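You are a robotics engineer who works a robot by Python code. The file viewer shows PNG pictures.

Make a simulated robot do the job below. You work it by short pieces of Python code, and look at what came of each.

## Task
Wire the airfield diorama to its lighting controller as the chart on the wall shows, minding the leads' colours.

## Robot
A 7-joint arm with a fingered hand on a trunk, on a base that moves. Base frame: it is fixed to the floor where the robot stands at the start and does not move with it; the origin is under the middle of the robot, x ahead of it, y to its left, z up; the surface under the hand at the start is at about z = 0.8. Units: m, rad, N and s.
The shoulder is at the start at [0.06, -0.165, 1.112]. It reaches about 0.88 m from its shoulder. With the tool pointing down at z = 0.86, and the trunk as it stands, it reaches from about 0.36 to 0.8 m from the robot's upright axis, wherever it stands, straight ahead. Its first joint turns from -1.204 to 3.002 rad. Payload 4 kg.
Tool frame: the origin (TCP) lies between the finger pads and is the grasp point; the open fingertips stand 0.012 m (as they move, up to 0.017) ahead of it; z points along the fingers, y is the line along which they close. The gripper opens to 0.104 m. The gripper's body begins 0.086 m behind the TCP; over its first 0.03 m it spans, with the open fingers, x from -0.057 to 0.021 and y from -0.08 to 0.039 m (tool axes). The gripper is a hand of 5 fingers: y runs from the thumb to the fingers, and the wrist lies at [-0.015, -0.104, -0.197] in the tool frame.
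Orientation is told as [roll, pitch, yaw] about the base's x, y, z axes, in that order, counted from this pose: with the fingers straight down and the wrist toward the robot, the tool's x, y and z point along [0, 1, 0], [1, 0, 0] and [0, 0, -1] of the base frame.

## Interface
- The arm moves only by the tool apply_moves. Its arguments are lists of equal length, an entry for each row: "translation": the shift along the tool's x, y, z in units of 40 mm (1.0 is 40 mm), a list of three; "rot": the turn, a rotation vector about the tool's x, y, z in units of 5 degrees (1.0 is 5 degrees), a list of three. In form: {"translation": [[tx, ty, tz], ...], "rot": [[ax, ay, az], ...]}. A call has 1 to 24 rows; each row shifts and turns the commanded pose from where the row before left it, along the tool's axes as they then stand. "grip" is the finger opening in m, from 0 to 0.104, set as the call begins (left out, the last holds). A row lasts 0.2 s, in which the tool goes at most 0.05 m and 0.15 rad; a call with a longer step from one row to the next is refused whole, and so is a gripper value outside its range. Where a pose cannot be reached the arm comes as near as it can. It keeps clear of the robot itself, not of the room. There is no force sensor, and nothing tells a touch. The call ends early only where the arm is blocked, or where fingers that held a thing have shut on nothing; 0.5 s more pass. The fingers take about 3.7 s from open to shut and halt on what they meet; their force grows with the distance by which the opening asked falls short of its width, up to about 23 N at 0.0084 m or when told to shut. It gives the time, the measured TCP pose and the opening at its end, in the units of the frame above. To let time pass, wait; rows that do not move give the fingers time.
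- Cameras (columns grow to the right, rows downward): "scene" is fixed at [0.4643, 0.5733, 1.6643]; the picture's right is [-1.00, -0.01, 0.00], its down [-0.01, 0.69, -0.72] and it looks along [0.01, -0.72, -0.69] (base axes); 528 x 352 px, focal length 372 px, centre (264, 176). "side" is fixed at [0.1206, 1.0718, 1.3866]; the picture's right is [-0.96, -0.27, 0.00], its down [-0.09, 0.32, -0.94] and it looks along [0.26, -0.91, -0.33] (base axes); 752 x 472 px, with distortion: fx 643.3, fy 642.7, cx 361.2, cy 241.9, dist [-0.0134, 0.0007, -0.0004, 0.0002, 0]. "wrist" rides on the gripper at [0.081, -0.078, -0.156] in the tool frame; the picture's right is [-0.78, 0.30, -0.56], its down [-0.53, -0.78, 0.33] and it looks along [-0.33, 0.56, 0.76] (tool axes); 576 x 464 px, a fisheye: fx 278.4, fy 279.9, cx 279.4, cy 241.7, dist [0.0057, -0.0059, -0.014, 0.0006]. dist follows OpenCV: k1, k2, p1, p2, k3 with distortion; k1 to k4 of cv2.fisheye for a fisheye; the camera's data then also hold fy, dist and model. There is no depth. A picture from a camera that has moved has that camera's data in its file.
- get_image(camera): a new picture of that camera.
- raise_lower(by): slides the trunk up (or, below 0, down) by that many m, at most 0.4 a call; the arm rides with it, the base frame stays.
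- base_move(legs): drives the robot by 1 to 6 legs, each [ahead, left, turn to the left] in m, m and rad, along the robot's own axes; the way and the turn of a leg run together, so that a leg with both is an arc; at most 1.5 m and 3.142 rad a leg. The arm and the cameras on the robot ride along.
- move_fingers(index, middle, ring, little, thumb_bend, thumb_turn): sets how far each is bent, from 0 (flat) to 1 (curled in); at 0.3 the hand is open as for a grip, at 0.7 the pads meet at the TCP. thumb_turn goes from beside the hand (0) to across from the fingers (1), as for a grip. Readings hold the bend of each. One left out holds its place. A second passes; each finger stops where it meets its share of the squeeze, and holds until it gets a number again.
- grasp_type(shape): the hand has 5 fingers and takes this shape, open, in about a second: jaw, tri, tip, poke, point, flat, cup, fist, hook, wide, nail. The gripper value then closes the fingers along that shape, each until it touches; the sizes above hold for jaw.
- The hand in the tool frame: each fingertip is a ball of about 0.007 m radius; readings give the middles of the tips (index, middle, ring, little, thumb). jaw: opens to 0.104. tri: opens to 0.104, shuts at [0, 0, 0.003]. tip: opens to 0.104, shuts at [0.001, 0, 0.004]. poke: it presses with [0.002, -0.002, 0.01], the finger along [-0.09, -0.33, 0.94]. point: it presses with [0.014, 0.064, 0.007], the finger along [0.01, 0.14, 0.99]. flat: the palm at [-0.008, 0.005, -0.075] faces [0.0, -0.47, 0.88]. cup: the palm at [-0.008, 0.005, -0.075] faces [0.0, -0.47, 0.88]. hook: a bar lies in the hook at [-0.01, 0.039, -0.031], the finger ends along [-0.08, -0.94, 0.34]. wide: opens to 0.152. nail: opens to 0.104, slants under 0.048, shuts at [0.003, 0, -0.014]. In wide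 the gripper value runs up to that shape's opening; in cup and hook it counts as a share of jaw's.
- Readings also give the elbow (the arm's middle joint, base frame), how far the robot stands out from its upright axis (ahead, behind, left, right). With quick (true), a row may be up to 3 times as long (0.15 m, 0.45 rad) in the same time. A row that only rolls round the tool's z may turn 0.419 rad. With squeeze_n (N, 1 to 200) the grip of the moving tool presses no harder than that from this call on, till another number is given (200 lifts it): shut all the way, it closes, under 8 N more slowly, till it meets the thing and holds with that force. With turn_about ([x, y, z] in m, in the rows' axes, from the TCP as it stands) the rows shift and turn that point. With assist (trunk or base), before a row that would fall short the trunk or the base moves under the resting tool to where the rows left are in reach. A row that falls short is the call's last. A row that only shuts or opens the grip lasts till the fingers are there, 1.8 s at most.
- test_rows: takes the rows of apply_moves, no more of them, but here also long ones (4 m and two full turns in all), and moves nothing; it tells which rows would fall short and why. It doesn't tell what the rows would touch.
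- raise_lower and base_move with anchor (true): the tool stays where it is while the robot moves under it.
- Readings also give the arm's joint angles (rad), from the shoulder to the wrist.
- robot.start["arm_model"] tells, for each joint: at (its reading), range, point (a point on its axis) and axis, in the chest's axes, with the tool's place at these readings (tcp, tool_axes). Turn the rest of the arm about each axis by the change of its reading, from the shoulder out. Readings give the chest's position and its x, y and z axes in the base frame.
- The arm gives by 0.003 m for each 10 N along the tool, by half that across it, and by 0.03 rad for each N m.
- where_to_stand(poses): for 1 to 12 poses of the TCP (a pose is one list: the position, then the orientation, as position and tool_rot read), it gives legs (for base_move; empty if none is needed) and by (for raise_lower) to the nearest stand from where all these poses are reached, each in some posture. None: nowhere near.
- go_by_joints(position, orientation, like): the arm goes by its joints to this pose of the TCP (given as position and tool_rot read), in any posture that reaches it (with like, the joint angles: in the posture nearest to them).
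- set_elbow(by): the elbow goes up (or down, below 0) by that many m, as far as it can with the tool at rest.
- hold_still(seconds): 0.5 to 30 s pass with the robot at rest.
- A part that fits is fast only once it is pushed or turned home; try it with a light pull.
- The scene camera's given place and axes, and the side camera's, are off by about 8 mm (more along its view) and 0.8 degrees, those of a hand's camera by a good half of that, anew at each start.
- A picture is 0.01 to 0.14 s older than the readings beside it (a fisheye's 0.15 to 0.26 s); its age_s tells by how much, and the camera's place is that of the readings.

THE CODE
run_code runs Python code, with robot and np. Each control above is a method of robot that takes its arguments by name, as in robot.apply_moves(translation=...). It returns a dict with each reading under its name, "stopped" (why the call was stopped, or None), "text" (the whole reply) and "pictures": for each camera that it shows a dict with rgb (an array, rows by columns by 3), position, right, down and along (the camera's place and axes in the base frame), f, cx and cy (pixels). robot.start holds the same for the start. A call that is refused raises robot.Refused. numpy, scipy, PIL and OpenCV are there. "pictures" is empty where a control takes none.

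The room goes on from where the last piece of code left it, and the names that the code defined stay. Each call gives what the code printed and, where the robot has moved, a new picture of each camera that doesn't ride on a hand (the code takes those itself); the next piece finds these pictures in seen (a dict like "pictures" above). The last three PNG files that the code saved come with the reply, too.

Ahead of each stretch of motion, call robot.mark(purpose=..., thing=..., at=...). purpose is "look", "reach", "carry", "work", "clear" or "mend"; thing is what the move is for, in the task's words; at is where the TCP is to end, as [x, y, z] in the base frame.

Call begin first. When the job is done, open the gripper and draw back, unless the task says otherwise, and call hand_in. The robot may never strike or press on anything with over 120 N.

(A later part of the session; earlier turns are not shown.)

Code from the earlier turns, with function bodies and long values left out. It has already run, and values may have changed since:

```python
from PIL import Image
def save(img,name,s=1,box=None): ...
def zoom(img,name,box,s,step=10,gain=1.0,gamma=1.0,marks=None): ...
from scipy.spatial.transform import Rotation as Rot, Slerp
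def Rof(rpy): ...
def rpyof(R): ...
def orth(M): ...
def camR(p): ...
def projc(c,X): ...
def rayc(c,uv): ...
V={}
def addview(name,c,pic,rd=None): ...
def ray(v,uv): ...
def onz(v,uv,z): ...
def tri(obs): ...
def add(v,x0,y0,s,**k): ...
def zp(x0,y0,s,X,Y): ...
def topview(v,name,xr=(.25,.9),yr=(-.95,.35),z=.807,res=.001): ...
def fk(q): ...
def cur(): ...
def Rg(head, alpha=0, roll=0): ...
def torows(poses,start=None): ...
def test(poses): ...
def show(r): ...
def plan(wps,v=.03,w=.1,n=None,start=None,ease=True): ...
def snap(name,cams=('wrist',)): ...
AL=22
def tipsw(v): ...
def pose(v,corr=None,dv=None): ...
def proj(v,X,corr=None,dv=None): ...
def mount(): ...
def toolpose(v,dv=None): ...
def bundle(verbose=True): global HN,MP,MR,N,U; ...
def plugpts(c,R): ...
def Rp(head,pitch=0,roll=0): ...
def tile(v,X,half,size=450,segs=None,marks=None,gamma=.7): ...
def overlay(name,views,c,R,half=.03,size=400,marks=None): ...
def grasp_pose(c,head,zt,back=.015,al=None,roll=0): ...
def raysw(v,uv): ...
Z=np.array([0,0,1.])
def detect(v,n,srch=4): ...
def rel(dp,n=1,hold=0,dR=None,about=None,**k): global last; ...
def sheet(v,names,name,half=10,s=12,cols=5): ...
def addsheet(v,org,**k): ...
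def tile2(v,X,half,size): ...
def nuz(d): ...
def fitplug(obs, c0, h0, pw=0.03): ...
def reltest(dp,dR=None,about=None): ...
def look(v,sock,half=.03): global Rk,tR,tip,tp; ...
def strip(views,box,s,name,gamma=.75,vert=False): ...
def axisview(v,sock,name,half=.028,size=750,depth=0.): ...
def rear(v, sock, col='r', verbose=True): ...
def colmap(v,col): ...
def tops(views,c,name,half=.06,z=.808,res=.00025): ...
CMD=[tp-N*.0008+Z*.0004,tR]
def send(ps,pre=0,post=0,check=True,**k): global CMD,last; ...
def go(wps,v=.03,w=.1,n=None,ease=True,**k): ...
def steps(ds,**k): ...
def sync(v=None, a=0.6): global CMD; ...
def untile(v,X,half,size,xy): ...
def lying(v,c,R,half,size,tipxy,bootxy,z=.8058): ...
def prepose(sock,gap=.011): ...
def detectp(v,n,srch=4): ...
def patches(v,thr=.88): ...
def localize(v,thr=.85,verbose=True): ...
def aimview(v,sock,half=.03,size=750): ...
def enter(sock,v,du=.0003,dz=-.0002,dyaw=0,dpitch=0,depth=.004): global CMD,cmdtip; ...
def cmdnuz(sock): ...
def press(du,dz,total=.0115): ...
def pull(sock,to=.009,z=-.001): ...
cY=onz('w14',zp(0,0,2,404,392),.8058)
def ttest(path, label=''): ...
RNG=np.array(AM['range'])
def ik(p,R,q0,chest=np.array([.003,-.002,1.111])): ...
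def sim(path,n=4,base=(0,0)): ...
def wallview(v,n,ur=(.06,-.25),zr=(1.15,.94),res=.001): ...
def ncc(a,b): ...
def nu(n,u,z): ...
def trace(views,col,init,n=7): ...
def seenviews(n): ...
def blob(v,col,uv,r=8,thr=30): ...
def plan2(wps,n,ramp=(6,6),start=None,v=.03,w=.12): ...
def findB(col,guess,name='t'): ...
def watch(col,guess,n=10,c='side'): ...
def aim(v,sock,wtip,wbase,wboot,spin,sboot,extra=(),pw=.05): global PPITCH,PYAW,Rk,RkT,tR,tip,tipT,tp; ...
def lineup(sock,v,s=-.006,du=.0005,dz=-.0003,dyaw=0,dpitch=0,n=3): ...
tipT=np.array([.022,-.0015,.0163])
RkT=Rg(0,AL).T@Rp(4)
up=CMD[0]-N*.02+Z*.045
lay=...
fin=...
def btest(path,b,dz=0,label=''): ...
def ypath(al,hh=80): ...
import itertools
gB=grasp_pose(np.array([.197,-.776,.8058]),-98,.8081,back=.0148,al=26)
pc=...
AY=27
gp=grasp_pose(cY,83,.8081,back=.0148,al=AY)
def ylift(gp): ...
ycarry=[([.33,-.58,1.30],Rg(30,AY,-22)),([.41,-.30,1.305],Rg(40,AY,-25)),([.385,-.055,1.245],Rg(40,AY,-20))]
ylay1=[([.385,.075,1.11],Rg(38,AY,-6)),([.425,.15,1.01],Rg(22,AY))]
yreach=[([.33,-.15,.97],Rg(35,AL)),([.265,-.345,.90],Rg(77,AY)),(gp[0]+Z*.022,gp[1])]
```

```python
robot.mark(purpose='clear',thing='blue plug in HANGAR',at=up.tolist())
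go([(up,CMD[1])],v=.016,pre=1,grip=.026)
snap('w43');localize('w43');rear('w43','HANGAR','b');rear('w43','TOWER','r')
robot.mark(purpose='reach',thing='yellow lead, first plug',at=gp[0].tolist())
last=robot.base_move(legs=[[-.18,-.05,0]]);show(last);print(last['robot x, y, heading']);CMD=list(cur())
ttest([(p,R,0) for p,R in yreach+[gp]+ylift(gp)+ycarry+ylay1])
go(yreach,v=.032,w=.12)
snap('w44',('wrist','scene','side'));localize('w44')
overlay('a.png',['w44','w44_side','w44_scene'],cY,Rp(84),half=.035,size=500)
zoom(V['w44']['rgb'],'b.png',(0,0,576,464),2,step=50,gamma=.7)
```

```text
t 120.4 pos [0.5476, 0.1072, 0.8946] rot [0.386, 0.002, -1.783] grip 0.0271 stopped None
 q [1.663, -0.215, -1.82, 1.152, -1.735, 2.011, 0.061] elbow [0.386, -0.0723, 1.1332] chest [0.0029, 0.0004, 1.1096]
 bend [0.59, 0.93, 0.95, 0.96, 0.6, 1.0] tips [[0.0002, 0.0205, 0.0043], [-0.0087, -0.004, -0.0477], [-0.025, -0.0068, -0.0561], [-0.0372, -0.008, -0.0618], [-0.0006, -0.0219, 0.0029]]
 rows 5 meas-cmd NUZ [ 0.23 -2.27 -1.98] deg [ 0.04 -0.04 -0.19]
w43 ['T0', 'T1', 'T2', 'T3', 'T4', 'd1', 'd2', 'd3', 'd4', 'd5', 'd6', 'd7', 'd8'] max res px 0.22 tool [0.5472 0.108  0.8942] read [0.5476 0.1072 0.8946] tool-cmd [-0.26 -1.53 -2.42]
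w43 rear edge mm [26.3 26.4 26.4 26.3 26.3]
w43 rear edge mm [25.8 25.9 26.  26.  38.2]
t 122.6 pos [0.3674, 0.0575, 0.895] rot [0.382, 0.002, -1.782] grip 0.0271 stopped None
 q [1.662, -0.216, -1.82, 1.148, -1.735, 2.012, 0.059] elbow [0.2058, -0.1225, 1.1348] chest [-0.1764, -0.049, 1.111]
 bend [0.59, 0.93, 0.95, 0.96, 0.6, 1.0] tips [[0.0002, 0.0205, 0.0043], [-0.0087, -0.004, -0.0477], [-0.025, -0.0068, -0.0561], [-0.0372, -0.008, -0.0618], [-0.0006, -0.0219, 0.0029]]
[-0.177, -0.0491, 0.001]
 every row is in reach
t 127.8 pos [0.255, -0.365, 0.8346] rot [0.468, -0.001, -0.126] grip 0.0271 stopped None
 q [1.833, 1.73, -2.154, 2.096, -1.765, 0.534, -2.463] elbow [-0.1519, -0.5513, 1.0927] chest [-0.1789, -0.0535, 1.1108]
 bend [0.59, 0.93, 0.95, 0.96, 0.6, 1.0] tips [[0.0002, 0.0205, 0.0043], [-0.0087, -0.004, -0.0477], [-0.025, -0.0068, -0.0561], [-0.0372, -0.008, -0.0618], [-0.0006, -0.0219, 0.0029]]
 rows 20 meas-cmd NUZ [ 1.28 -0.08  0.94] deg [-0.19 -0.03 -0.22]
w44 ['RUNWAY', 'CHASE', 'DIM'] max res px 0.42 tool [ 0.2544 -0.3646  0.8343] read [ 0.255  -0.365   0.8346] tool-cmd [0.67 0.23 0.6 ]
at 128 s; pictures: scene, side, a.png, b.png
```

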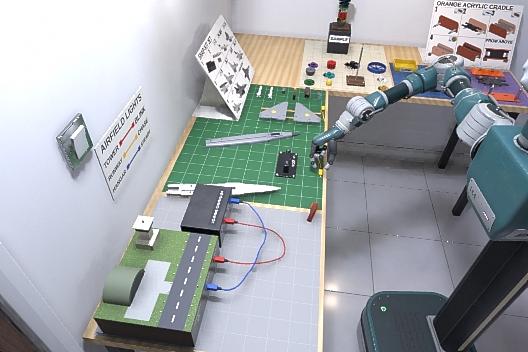

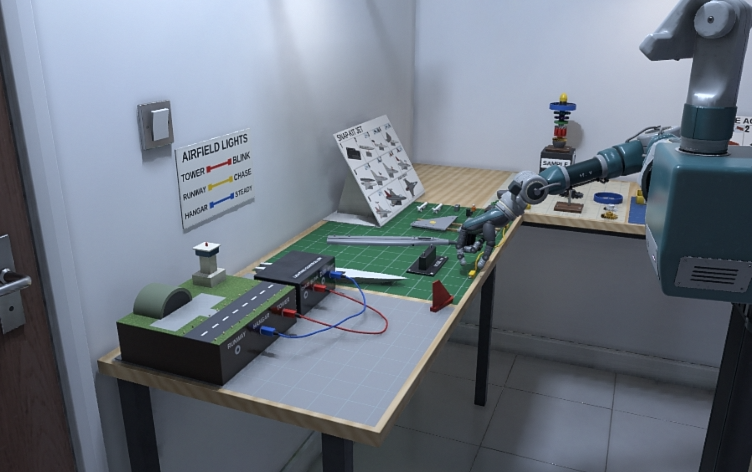

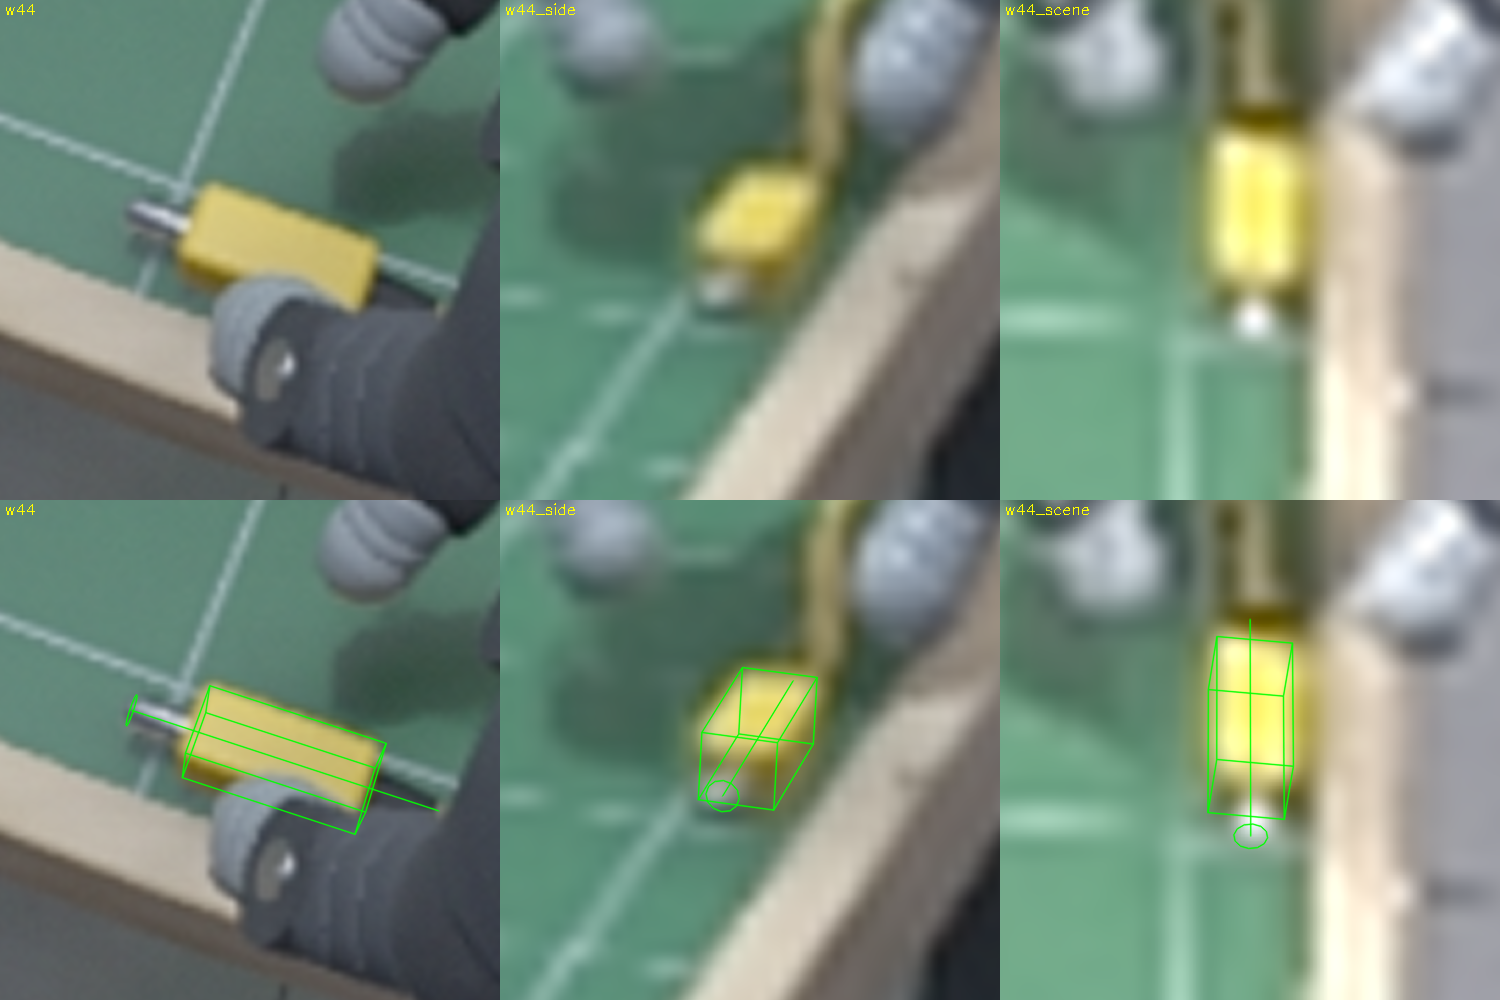

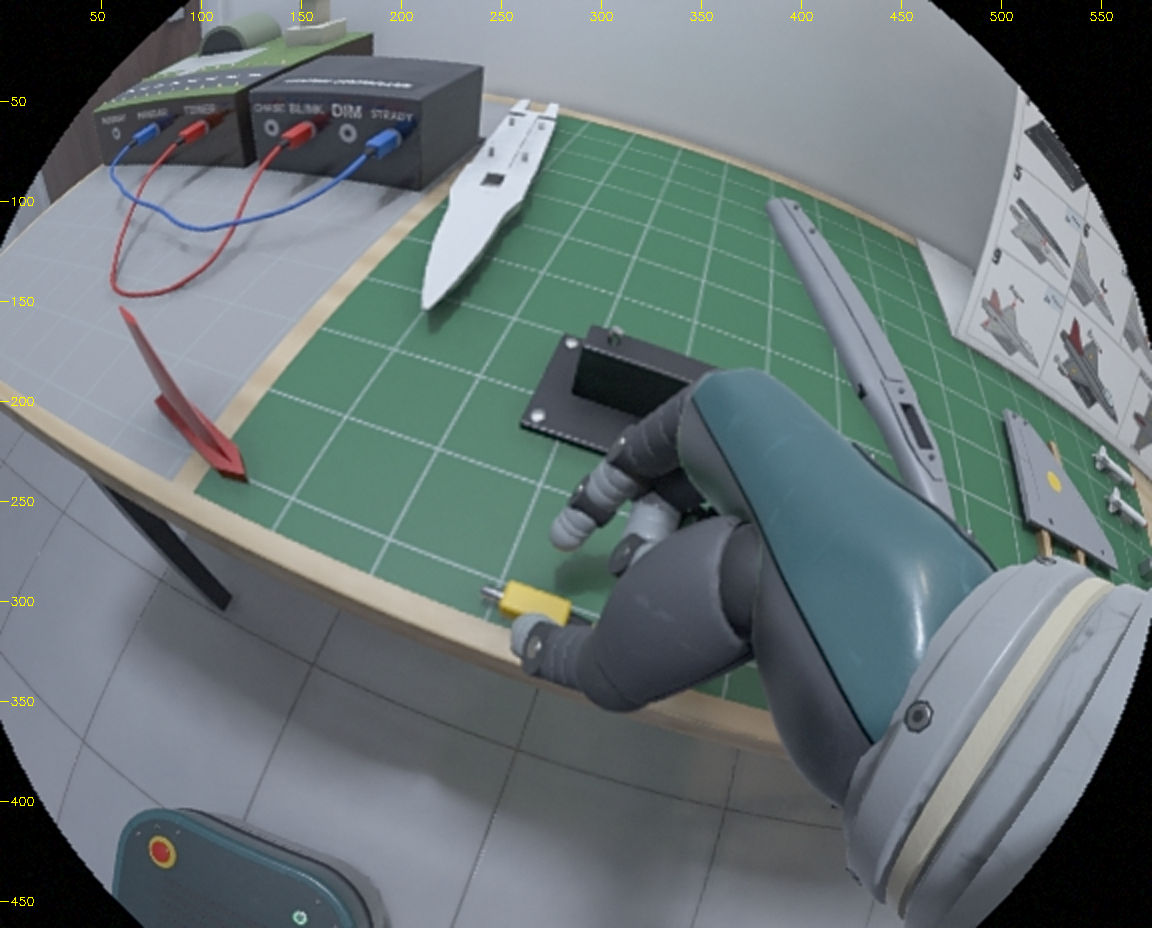

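```python
COL='yellow'
cY,hY=lying('w44',cY,Rp(84),.035,500,(127,207),(433,312))
sync('w44',.7)
gp=grasp_pose(cY,hY-.5,.8084,back=.0145,al=AY);print(gp[0])
go([gp],v=.01,n=4,grip=.021)
snap('w45')
send([],pre=1,grip=0.0,squeeze_n=15,check=False)
snap('w46',('wrist','scene','side'));localize('w46')
strip(['w45','w46','w37'],(230,260,310,320),6,'b.png')
overlay('a.png',['w46','w46_side','w46_scene'],cY,Rp(hY),half=.035,size=500,marks=tipsw('w46')[[0,4]])
```

```text
len 0.04501528901804486 head 83.14520065819907 front [ 0.2544 -0.3474  0.8058]
[ 0.2538 -0.3638  0.812 ]
t 129.0 pos [0.2533, -0.364, 0.8118] rot [0.468, -0.003, -0.126] grip 0.0217 stopped None
 q [1.792, 1.703, -2.194, 2.075, -1.813, 0.456, -2.433] elbow [-0.1454, -0.5513, 1.0915] chest [-0.1794, -0.0533, 1.1109]
 bend [0.62, 0.93, 0.95, 0.96, 0.62, 1.0] tips [[-0.0002, 0.017, 0.0035], [-0.0087, -0.004, -0.0477], [-0.025, -0.0068, -0.0561], [-0.0366, -0.0079, -0.0625], [-0.0004, -0.0183, 0.0027]]
 rows 4 meas-cmd NUZ [-0.48 -0.29 -0.16] deg [-0.21 -0.15  0.14]
t 130.5 pos [0.2533, -0.3639, 0.8114] rot [0.47, -0.001, -0.126] grip 0.0073 stopped None
 q [1.791, 1.703, -2.194, 2.073, -1.81, 0.456, -2.435] elbow [-0.1477, -0.5536, 1.093] chest [-0.1793, -0.0532, 1.1108]
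 bend [0.69, 0.96, 0.99, 0.99, 0.66, 1.0] tips [[0.0021, 0.0078, 0.004], [-0.0089, -0.0032, -0.0523], [-0.0247, -0.0069, -0.0605], [-0.0363, -0.0066, -0.0661], [0.0009, -0.0121, 0.0027]]
 rows 1 meas-cmd NUZ [-0.49 -0.19 -0.56] deg [-0.08 -0.05  0.14]
w46 ['CHASE', 'DIM'] max res px 0.07 tool [ 0.2538 -0.3635  0.8118] read [ 0.2533 -0.3639  0.8114] tool-cmd [-0.03  0.27 -0.19]
at 130 s; pictures: scene, side, b.png, a.png
```

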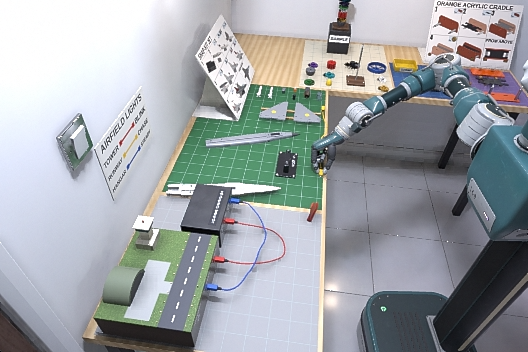

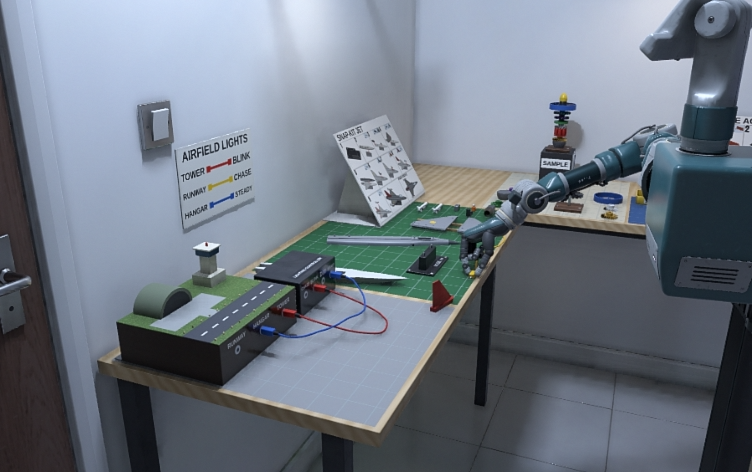

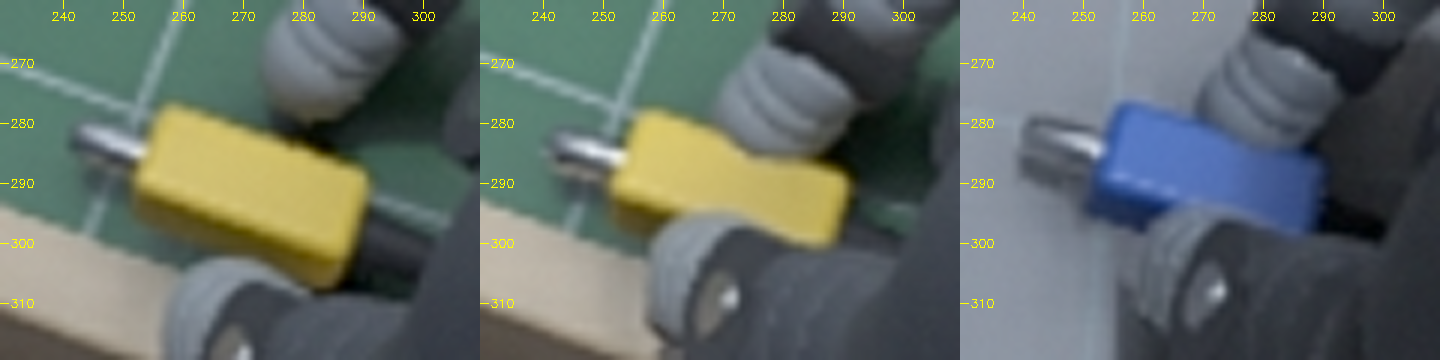

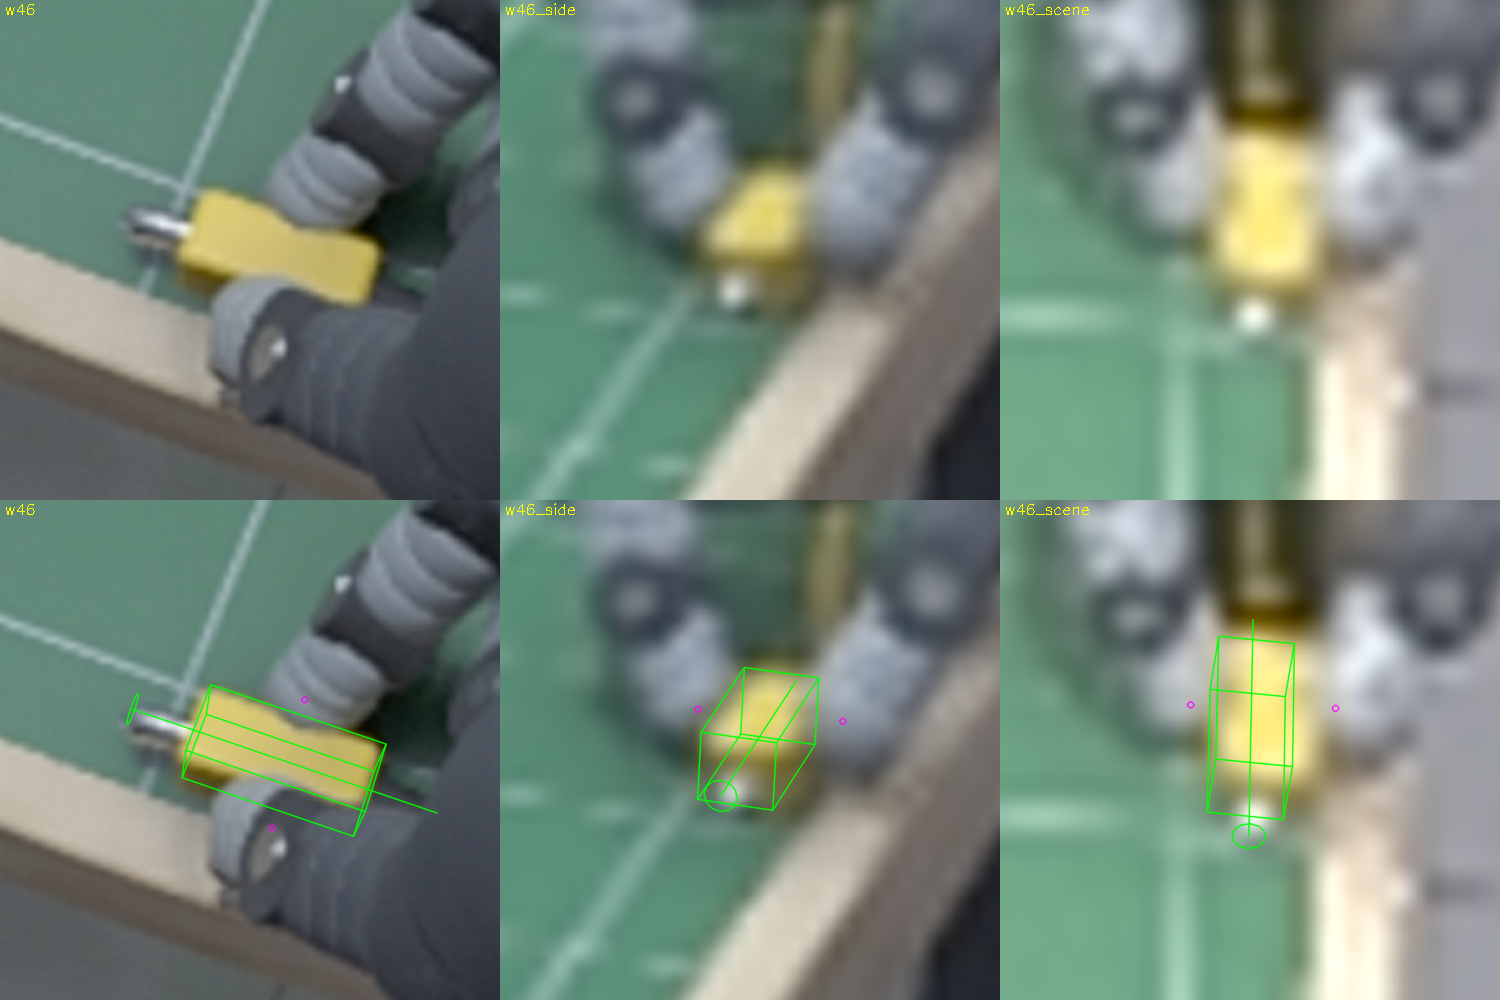

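```python
print(CMD)
print(ycarry)
print(ylay1)
for w in ylift(gp): print(np.round(w[0],3))
```

```text
[array([ 0.2538, -0.3638,  0.812 ]), array([[ 0.1141,  0.9918,  0.0581],
       [ 0.8837, -0.128 ,  0.4503],
       [ 0.454 ,  0.    , -0.891 ]])]
[([0.33, -0.58, 1.3], array([[ 0.6866,  0.4636,  0.5601],
       [ 0.5928, -0.803 , -0.0621],
       [ 0.4209,  0.3746, -0.8261]])), ([0.41, -0.3, 1.305], array([[ 0.5592,  0.5826,  0.5898],
       [ 0.7197, -0.6943,  0.0034],
       [ 0.4115,  0.4226, -0.8075]])), ([0.385, -0.055, 1.245], array([[ 0.5827,  0.604 ,  0.5437],
       [ 0.6917, -0.7198,  0.0584],
       [ 0.4266,  0.342 , -0.8373]]))]
[([0.385, 0.075, 1.11], array([[ 0.6729,  0.6123,  0.4151],
       [ 0.586 , -0.7837,  0.2061],
       [ 0.4515,  0.1045, -0.8861]])), ([0.425, 0.15, 1.01], array([[ 0.8261,  0.3746,  0.4209],
       [ 0.3338, -0.9272,  0.1701],
       [ 0.454 ,  0.    , -0.891 ]]))]
[ 0.254 -0.376  0.882]
[ 0.25 -0.43  1.  ]
[ 0.25  -0.505  1.1  ]
[ 0.25  -0.615  1.165]
[ 0.246 -0.715  1.2  ]
[ 0.246 -0.745  1.25 ]
at 130 s; pictures: none, as the robot has not moved
```

```python
robot.mark(purpose='carry',thing='yellow lead, first plug to RUNWAY',at=prepose('RUNWAY')[0].tolist())
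send(plan2(ylift(gp),24))
print(last['opening'] if 'opening' in last else last.keys())
```

```text
t 135.7 pos [0.2458, -0.7448, 1.249] rot [0.473, -0.311, -1.135] grip 0.0059 stopped None
 q [2.098, 1.527, -1.162, 1.304, -2.173, 1.44, -2.416] elbow [-0.0937, -0.5515, 1.1356] chest [-0.179, -0.0549, 1.1117]
 bend [0.67, 1.0, 1.0, 1.0, 0.67, 1.0] tips [[0.0016, 0.0094, 0.0045], [-0.0088, -0.0022, -0.0599], [-0.0246, -0.0039, -0.0665], [-0.0373, -0.006, -0.0698], [0.0021, -0.0126, 0.0032]]
 rows 24 meas-cmd NUZ [-0.22  0.17 -1.  ] deg [ 0.2  -0.01  0.  ]
dict_keys(['stopped', 'text', 't', 'position', 'tool_rot', 'grip_width', 'shape', 'bend', 'fingertips', 'joint angles', 'elbow', "joints allow a turn about the tool's z of", 'trunk travel left (down, up)', 'robot x, y, heading', 'stands out', 'chest position', 'chest axes', 'pictures'])
at 136 s; pictures: scene, side
```

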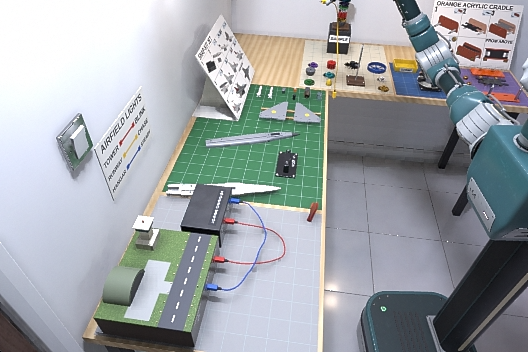

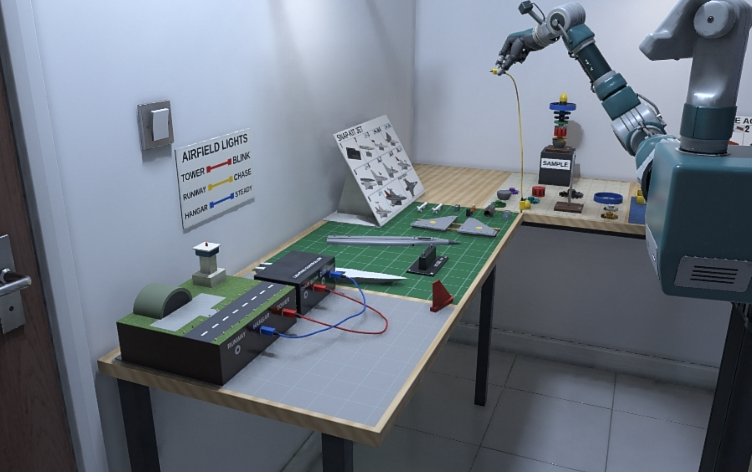

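```python
g=CMD[0]+np.array([-.05,-.023,-.39])
B,o=findB('y',g);print(B,o, B-CMD[0])
watch('y',g,10,'scene');
snap('w47',('wrist','scene','side'))
zoom(V['w47_side']['rgb'],'a.png',(400,20,600,260),4,20)
Image.fromarray(V['w47']['rgb']).save('b.png')
```

```text
[ 0.1491 -0.9775  0.8121] {'t_scene': array([328.1923,  81.9596]), 't_side': array([525.9215, 204.2087])} [-0.0969 -0.2325 -0.4379]
[[  nan   nan   nan   nan   nan   nan   nan   nan   nan   nan]
 [328.6 328.7 328.3 328.2 328.3 328.4 328.4 327.5 328.4 328.4]
 [ 82.1  82.   82.1  81.9  82.   82.1  82.1  94.9  82.   82.1]]
at 143 s; pictures: a.png, b.png
```

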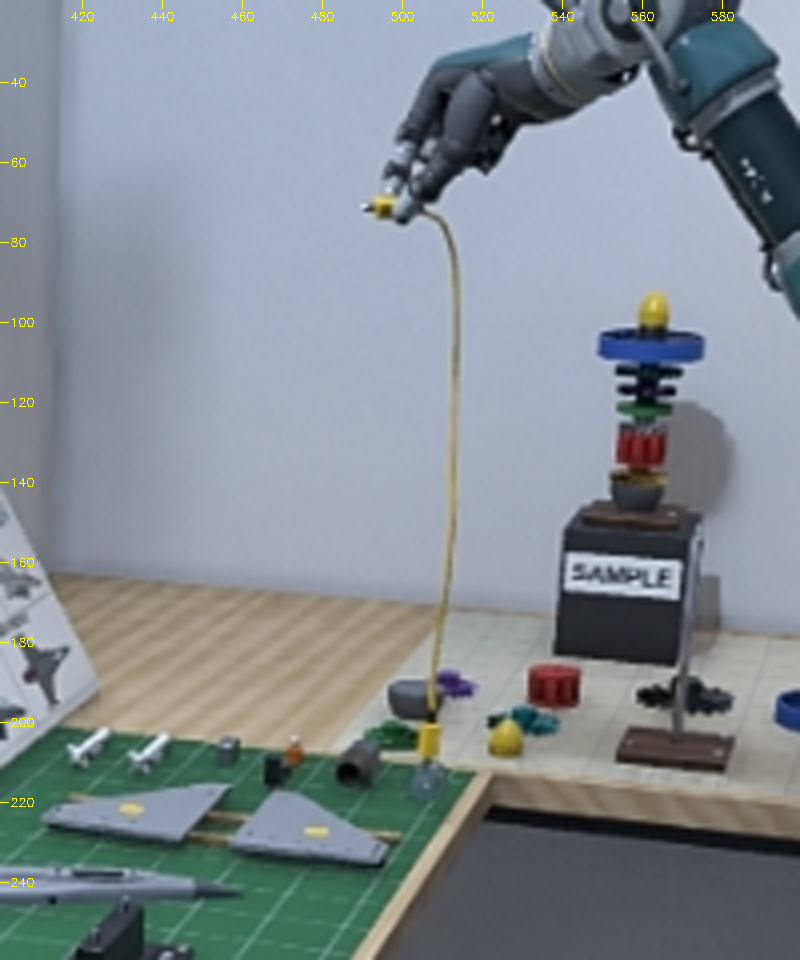

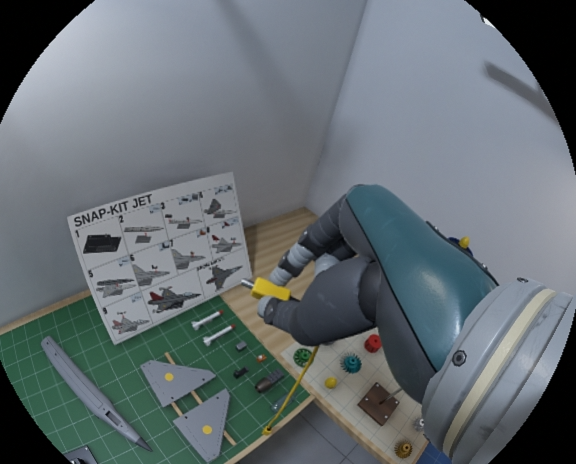

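```python
send(plan2(ycarry,24))
g=CMD[0]+np.array([-.042,-.035,-.39])
o1=watch('y',g,8,'scene')
```

```text
t 151.1 pos [0.3843, -0.0547, 1.2446] rot [0.471, -0.355, -0.874] grip 0.007 stopped None
 q [2.361, 0.332, -1.714, 1.709, -1.913, 1.778, -1.004] elbow [0.1114, -0.3053, 1.3406] chest [-0.1772, -0.0507, 1.1109]
 bend [0.68, 1.0, 1.0, 1.0, 0.66, 1.0] tips [[0.0027, 0.0084, 0.0041], [-0.0088, -0.0022, -0.0599], [-0.0246, -0.0039, -0.0665], [-0.0373, -0.006, -0.0698], [0.001, -0.013, 0.0032]]
 rows 24 meas-cmd NUZ [-0.73  0.21 -0.4 ] deg [-0.27 -0.21 -0.08]
[[  nan   nan   nan   nan   nan   nan   nan   nan]
 [306.8 302.8 297.3 296.6 299.6 303.  303.  301.8]
 [219.6 218.4 220.1 222.3 222.2 220.3 219.4 220.5]]
at 153 s; pictures: scene, side
```

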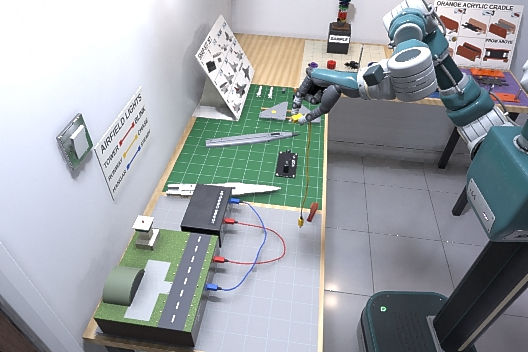

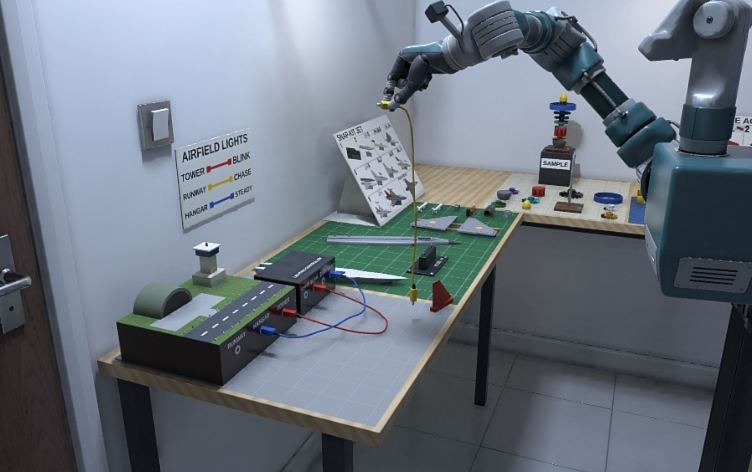

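```python
o2=watch('y',g,6,'side');o1=watch('y',g,6,'scene')
snap('t',('scene','side'))
B=tri({'t_scene':o1[:,1:].mean(0),'t_side':o2[:,1:].mean(0)});print(B,nuz(B),B-CMD[0])
print(nuz(np.array([.31,-.142,.8])),nuz(np.array([.277,-.222,.8])))
```

```text
[[  nan   nan   nan   nan   nan   nan]
 [415.  415.2 415.  415.2 414.8 413.9]
 [293.9 293.  293.6 293.  292.9 291.2]]
[[  nan   nan   nan   nan   nan   nan]
 [299.3 299.3 299.2 300.3 301.2 301.1]
 [218.1 217.8 219.9 220.9 219.8 219.7]]
[ 0.342  -0.1072  0.8544] [353.07 -61.62 854.41] [-0.043  -0.0522 -0.3906]
[ 325.9  -100.27  800.  ] [ 303.64 -183.9   800.  ]
at 160 s; pictures: none, as the robot has not moved
```

```python
send(plan2(ylay1,18,ramp=(6,3)))
snap('w48',('wrist','scene','side'))
zoom(V['w48_side']['rgb'],'a.png',(220,180,480,400),4,20)
Image.fromarray(V['w48']['rgb']).save('b.png')
zoom(V['w48_scene']['rgb'],'c.png',(190,170,350,330),5,20)
```

```text
t 167.7 pos [0.4229, 0.1481, 1.0117] rot [0.476, 0.001, -1.18] grip 0.0063 stopped None
 q [1.838, -0.284, -1.705, 1.077, -1.977, 1.803, -0.532] elbow [0.1877, -0.1016, 1.1922] chest [-0.1742, -0.0479, 1.1109]
 bend [0.68, 1.0, 1.0, 1.0, 0.66, 1.0] tips [[0.0015, 0.0076, 0.0052], [-0.0088, -0.0022, -0.0599], [-0.0246, -0.0039, -0.0665], [-0.0373, -0.006, -0.0698], [0.0008, -0.0142, 0.0031]]
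 rows 18 meas-cmd NUZ [-1.83 -2.16  1.7 ] deg [ 0.16 -0.23  0.39]
at 168 s; pictures: scene, side, a.png, b.png, c.png
```

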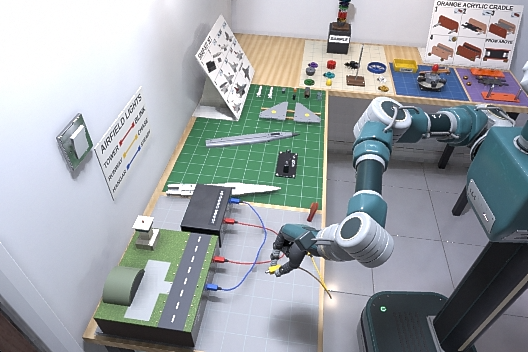

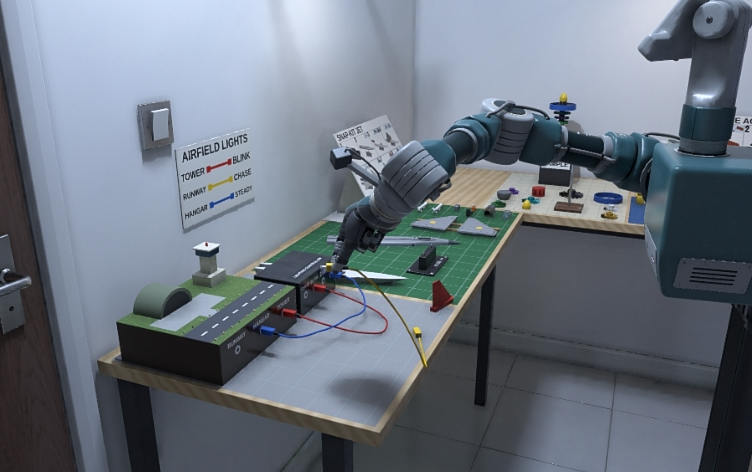

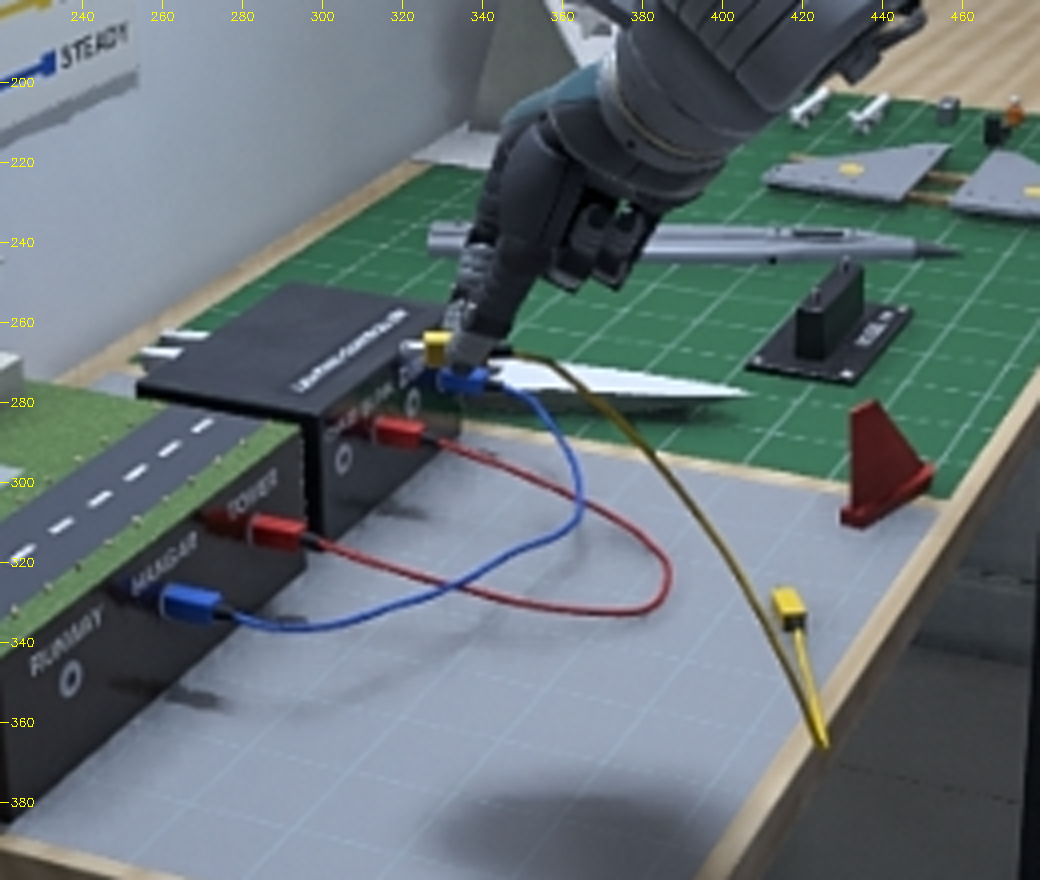

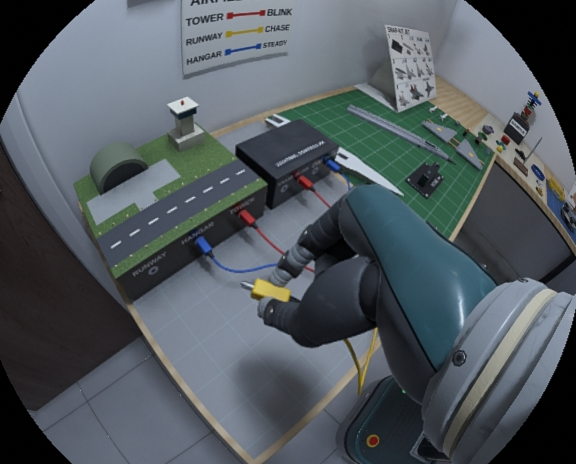

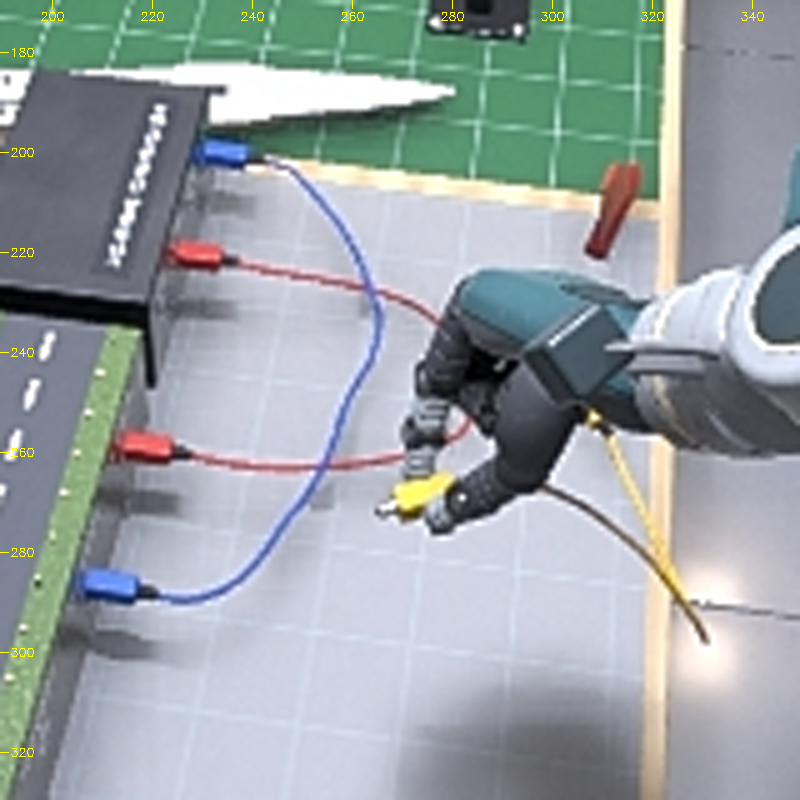

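```python
b1=onz('w48_side',np.array([416.5,330.]),.8058);b2=onz('w48_side',np.array([418.5,336.]),.8058);b3=onz('w48_scene',np.array([310.5,255.5]),.8058)
print(b1,nuz(b1),b2,b3,np.degrees(np.arctan2(*(b1-b2)[1::-1])))
print(last['stands out'],last['robot x, y, heading'])
print(onz('w48_side',np.array([483.,404.]),0), nuz(onz('w48_side',np.array([483.,404.]),0)))
def rpy(R):
    R0=np.array([[0,1,0],[1,0,0],[0,0,-1.]]).T
    return Rot.from_matrix(R@R0.T).as_euler('xyz').tolist()
print(rpy(CMD[1]),last['tool_rot'])
print(last['text'])
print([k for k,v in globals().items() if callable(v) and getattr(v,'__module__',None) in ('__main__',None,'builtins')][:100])
```

```text
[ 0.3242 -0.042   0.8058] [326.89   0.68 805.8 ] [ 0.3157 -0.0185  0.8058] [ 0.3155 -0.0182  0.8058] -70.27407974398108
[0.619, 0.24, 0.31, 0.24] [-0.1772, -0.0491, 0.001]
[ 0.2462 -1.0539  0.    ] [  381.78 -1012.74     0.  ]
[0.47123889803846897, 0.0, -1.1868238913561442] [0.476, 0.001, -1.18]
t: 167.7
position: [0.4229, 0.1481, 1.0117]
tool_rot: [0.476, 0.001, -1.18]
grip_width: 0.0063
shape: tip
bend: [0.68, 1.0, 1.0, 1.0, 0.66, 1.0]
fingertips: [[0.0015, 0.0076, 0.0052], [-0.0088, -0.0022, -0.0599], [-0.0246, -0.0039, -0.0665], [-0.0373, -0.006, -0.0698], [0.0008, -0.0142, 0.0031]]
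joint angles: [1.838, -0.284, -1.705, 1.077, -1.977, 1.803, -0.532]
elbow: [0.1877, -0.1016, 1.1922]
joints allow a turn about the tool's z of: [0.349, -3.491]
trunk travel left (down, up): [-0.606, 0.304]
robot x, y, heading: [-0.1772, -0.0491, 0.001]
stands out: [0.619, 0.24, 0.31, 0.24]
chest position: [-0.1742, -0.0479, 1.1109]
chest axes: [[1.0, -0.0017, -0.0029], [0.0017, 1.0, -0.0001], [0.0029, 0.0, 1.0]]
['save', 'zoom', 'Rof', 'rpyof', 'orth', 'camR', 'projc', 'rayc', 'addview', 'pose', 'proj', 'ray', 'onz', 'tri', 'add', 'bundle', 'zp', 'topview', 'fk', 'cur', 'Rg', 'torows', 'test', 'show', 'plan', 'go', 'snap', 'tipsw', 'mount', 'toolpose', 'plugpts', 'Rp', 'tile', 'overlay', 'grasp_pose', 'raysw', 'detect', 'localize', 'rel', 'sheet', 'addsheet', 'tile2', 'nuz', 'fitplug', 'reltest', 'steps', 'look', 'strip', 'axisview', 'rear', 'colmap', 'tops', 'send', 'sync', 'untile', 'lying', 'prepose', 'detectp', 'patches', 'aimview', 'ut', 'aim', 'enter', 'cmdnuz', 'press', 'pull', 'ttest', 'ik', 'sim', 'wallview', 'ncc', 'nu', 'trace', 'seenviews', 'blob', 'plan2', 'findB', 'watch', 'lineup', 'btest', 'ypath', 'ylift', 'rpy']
at 168 s; pictures: none, as the robot has not moved
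```

```python
PB=np.array([.327,-.052,.8058])
ps=[prepose('RUNWAY',.025),prepose('RUNWAY',-.02),grasp_pose(PB,-70,.8081),grasp_pose(PB,-95,.8081),prepose('CHASE',-.02)]
print(robot.where_to_stand(poses=[list(map(float,p))+rpy(R) for p,R in ps])['text'][:400])
```

```text
legs: [[0.225, 0.225, 0.0]]
by: 0.0
at 168 s; pictures: scene, side
```

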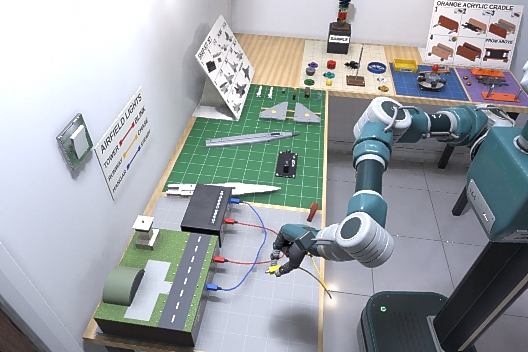

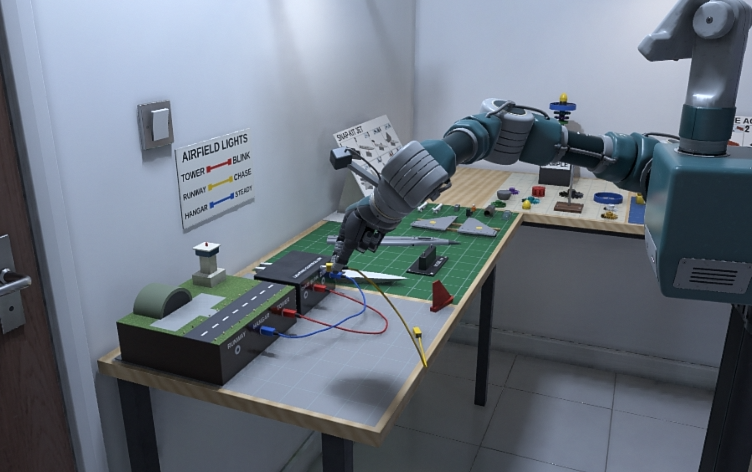

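```python
path=[(CMD[0],CMD[1],0),(np.array([.5,.19,.9]),Rg(5,25),0),(*prepose('RUNWAY',.025),0),(*prepose('RUNWAY',-.02),0),(np.array([.45,.08,.93]),Rg(-40,22),0),(*grasp_pose(PB,-70,.8081),0),(*grasp_pose(PB,-95,.8081),0),(np.array([.45,-.05,.9]),Rg(-40,22),0),(*prepose('CHASE',-.02),0)]
for b in [(.177,.17),(.19,.2),(.21,.21)]:
    print(b);sim(path,base=b)
print(RNG.T)
print(robot.start['stands out'])
# table leg at the near corner
for uv in [(324,445),(349,452)]:
    p,d=ray('w48_side',np.array(uv,float))
    for u_ in (.28,.30):
        s=(u_-p@U)/(d@U);print(uv,u_,(p+s*d).round(3))
print(onz('w48_scene',np.array([360.,335]),.25),onz('w48_scene',np.array([360.,335]),.3))
```

```text
(0.177, 0.17)
[0.425 0.15  1.01 ] 0 [ 2.33  0.13 -1.95  2.16 -1.51  1.61  0.06] err 0.0 0.0 elbow [ 0.31 -0.07  1.34] wrist [0.29 0.21 1.18]
[0.5  0.19 0.9 ] 0 [ 1.99 -0.11 -2.1   1.69 -1.56  1.65  0.15] err 0.0 0.0 elbow [0.37 0.01 1.24] wrist [0.39 0.29 1.07]
[0.545 0.189 0.851] 0 [ 1.8  -0.2  -2.16  1.28 -1.47  1.71  0.12] err 0.0 0.0 elbow [0.38 0.04 1.18] wrist [0.48 0.31 1.03]
[0.589 0.183 0.851] 0 [ 1.75 -0.21 -2.16  1.1  -1.53  1.71 -0.03] err 0.0 0.0 elbow [0.39 0.05 1.16] wrist [0.52 0.3  1.03]
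[0.45 0.08 0.93] 0 [ 2.13  0.03 -2.24  1.69 -1.01  1.69  0.54] err 0.0 0.0 elbow [ 0.35 -0.03  1.28] wrist [0.45 0.22 1.11]
[ 0.32  -0.037  0.812] 0 [ 1.75  0.5  -2.19  2.07 -1.22  1.61  1.21] err 0.0 0.0 elbow [ 0.36 -0.19  1.16] wrist [0.39 0.08 0.99]
[ 0.327 -0.035  0.812] 0 [ 1.73  0.61 -2.16  1.94 -1.05  1.56  1.37] err 0.0 0.0 elbow [ 0.35 -0.22  1.15] wrist [0.44 0.04 0.99]
[ 0.45 -0.05  0.9 ] 0 [ 2.05  0.42 -2.27  1.92 -1.32  1.73  0.52] err 0.0 0.0 elbow [ 0.35 -0.16  1.25] wrist [0.45 0.09 1.08]
[ 0.556 -0.066  0.851] 0 [ 1.85  0.5  -2.21  1.77 -1.84  1.65  0.  ] err 0.0 0.0 elbow [ 0.36 -0.19  1.19] wrist [0.49 0.05 1.03]
(0.19, 0.2)
[0.425 0.15  1.01 ] 0 [ 2.35  0.22 -1.96  2.27 -1.52  1.61  0.08] err 0.0 0.0 elbow [ 0.32 -0.07  1.34] wrist [0.29 0.21 1.18]
[0.5  0.19 0.9 ] 0 [ 2.03 -0.04 -2.13  1.81 -1.56  1.62  0.2 ] err 0.0 0.0 elbow [0.38 0.02 1.25] wrist [0.39 0.29 1.07]
[0.545 0.189 0.851] 0 [ 1.84 -0.12 -2.18  1.43 -1.47  1.68  0.18] err 0.0 0.0 elbow [0.4  0.05 1.19] wrist [0.48 0.31 1.03]
[0.589 0.183 0.851] 0 [ 1.8  -0.12 -2.18  1.27 -1.53  1.68  0.04] err 0.0 0.0 elbow [0.4  0.05 1.18] wrist [0.52 0.3  1.03]
[0.45 0.08 0.93] 0 [ 2.14  0.12 -2.24  1.81 -1.05  1.68  0.57] err 0.0 0.0 elbow [ 0.36 -0.04  1.29] wrist [0.45 0.22 1.11]
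[ 0.32  -0.037  0.812] 0 [ 1.75  0.61 -2.21  2.15 -1.28  1.64  1.2 ] err 0.0 0.0 elbow [ 0.36 -0.19  1.15] wrist [0.39 0.08 0.99]
[ 0.327 -0.035  0.812] 0 [ 1.72  0.71 -2.16  2.   -1.11  1.58  1.36] err 0.0 0.0 elbow [ 0.34 -0.22  1.14] wrist [0.44 0.04 0.99]
[ 0.45 -0.05  0.9 ] 0 [ 2.06  0.52 -2.28  2.   -1.38  1.74  0.52] err 0.0 0.0 elbow [ 0.35 -0.17  1.24] wrist [0.45 0.09 1.08]
[ 0.556 -0.066  0.851] 0 [ 1.86  0.6  -2.21  1.84 -1.9   1.65 -0.01] err 0.0 0.0 elbow [ 0.35 -0.19  1.18] wrist [0.49 0.05 1.03]
(0.21, 0.21)
[0.425 0.15  1.01 ] 0 [ 2.38  0.23 -1.95  2.34 -1.49  1.61  0.12] err 0.0 0.0 elbow [ 0.33 -0.06  1.35] wrist [0.29 0.21 1.18]
[0.5  0.19 0.9 ] 0 [ 2.05 -0.03 -2.13  1.9  -1.55  1.61  0.26] err 0.0 0.0 elbow [0.4  0.03 1.26] wrist [0.39 0.29 1.07]
[0.545 0.189 0.851] 0 [ 1.87 -0.09 -2.18  1.54 -1.46  1.67  0.24] err 0.0 0.0 elbow [0.42 0.05 1.2 ] wrist [0.48 0.31 1.03]
[0.589 0.183 0.851] 0 [ 1.83 -0.08 -2.18  1.38 -1.51  1.67  0.11] err 0.0 0.0 elbow [0.42 0.04 1.19] wrist [0.52 0.3  1.03]
[0.45 0.08 0.93] 0 [ 2.16  0.16 -2.23  1.9  -1.05  1.67  0.62] err 0.0 0.0 elbow [ 0.38 -0.04  1.29] wrist [0.45 0.22 1.11]
[ 0.32  -0.037  0.812] 0 [ 1.74  0.66 -2.21  2.22 -1.31  1.64  1.24] err 0.0 0.0 elbow [ 0.37 -0.2   1.15] wrist [0.39 0.08 0.99]
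[ 0.327 -0.035  0.812] 0 [ 1.72  0.77 -2.16  2.08 -1.15  1.58  1.39] err 0.0 0.0 elbow [ 0.35 -0.23  1.14] wrist [0.44 0.04 0.99]
[ 0.45 -0.05  0.9 ] 0 [ 2.08  0.57 -2.29  2.08 -1.39  1.75  0.56] err 0.0 0.0 elbow [ 0.36 -0.17  1.24] wrist [0.45 0.09 1.08]
[ 0.556 -0.066  0.851] 0 [ 1.87  0.66 -2.22  1.92 -1.92  1.67  0.02] err 0.0 0.0 elbow [ 0.36 -0.2   1.18] wrist [0.49 0.05 1.03]
[[-1.1519 -0.4014 -2.5656  0.0349 -2.8623 -2.0071 -3.002 ]
 [ 2.9671  2.5656  2.5656  2.5133  2.8623  2.0071  3.002 ]]
[0.528, 0.24, 0.24, 0.354]
(324, 445) 0.28 [0.426 0.226 0.712]
(324, 445) 0.3 [0.419 0.247 0.729]
(349, 452) 0.28 [0.381 0.232 0.712]
(349, 452) 0.3 [0.375 0.253 0.728]
[ 0.0631 -0.0451  0.25  ] [ 0.0771 -0.0228  0.3   ]
at 168 s; pictures: none, as the robot has not moved
```

```python
last=robot.base_move(legs=[[.177,.175,0]],anchor=True);show(last);print(last['robot x, y, heading'])
CMD=list(cur())
snap('w49',('wrist','scene','side'))
Image.fromarray(V['w49']['rgb']).save('b.png')
tp,tR=toolpose('w49');tip=tp+tR@tipT;Rk=tR@RkT
overlay('a.png',['w49','w49_side','w49_scene'],tip-Rk[:,0]*.009,Rk,half=.03,size=500)
```

```text
t 173.3 pos [0.4219, 0.1518, 1.0098] rot [0.476, 0.001, -1.178] grip 0.0063 stopped None
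 q [1.951, 0.232, -1.644, 2.178, -1.716, 2.018, 0.04] elbow [0.3669, -0.0949, 1.2333] chest [-0.0021, 0.129, 1.1103]
 bend [0.68, 1.0, 1.0, 1.0, 0.66, 1.0] tips [[0.0015, 0.0076, 0.0052], [-0.0088, -0.0022, -0.0599], [-0.0246, -0.0039, -0.0665], [-0.0373, -0.006, -0.0698], [0.0008, -0.0142, 0.0031]]
[-0.0076, 0.126, -0.0]
at 173 s; pictures: scene, side, b.png, a.png
```

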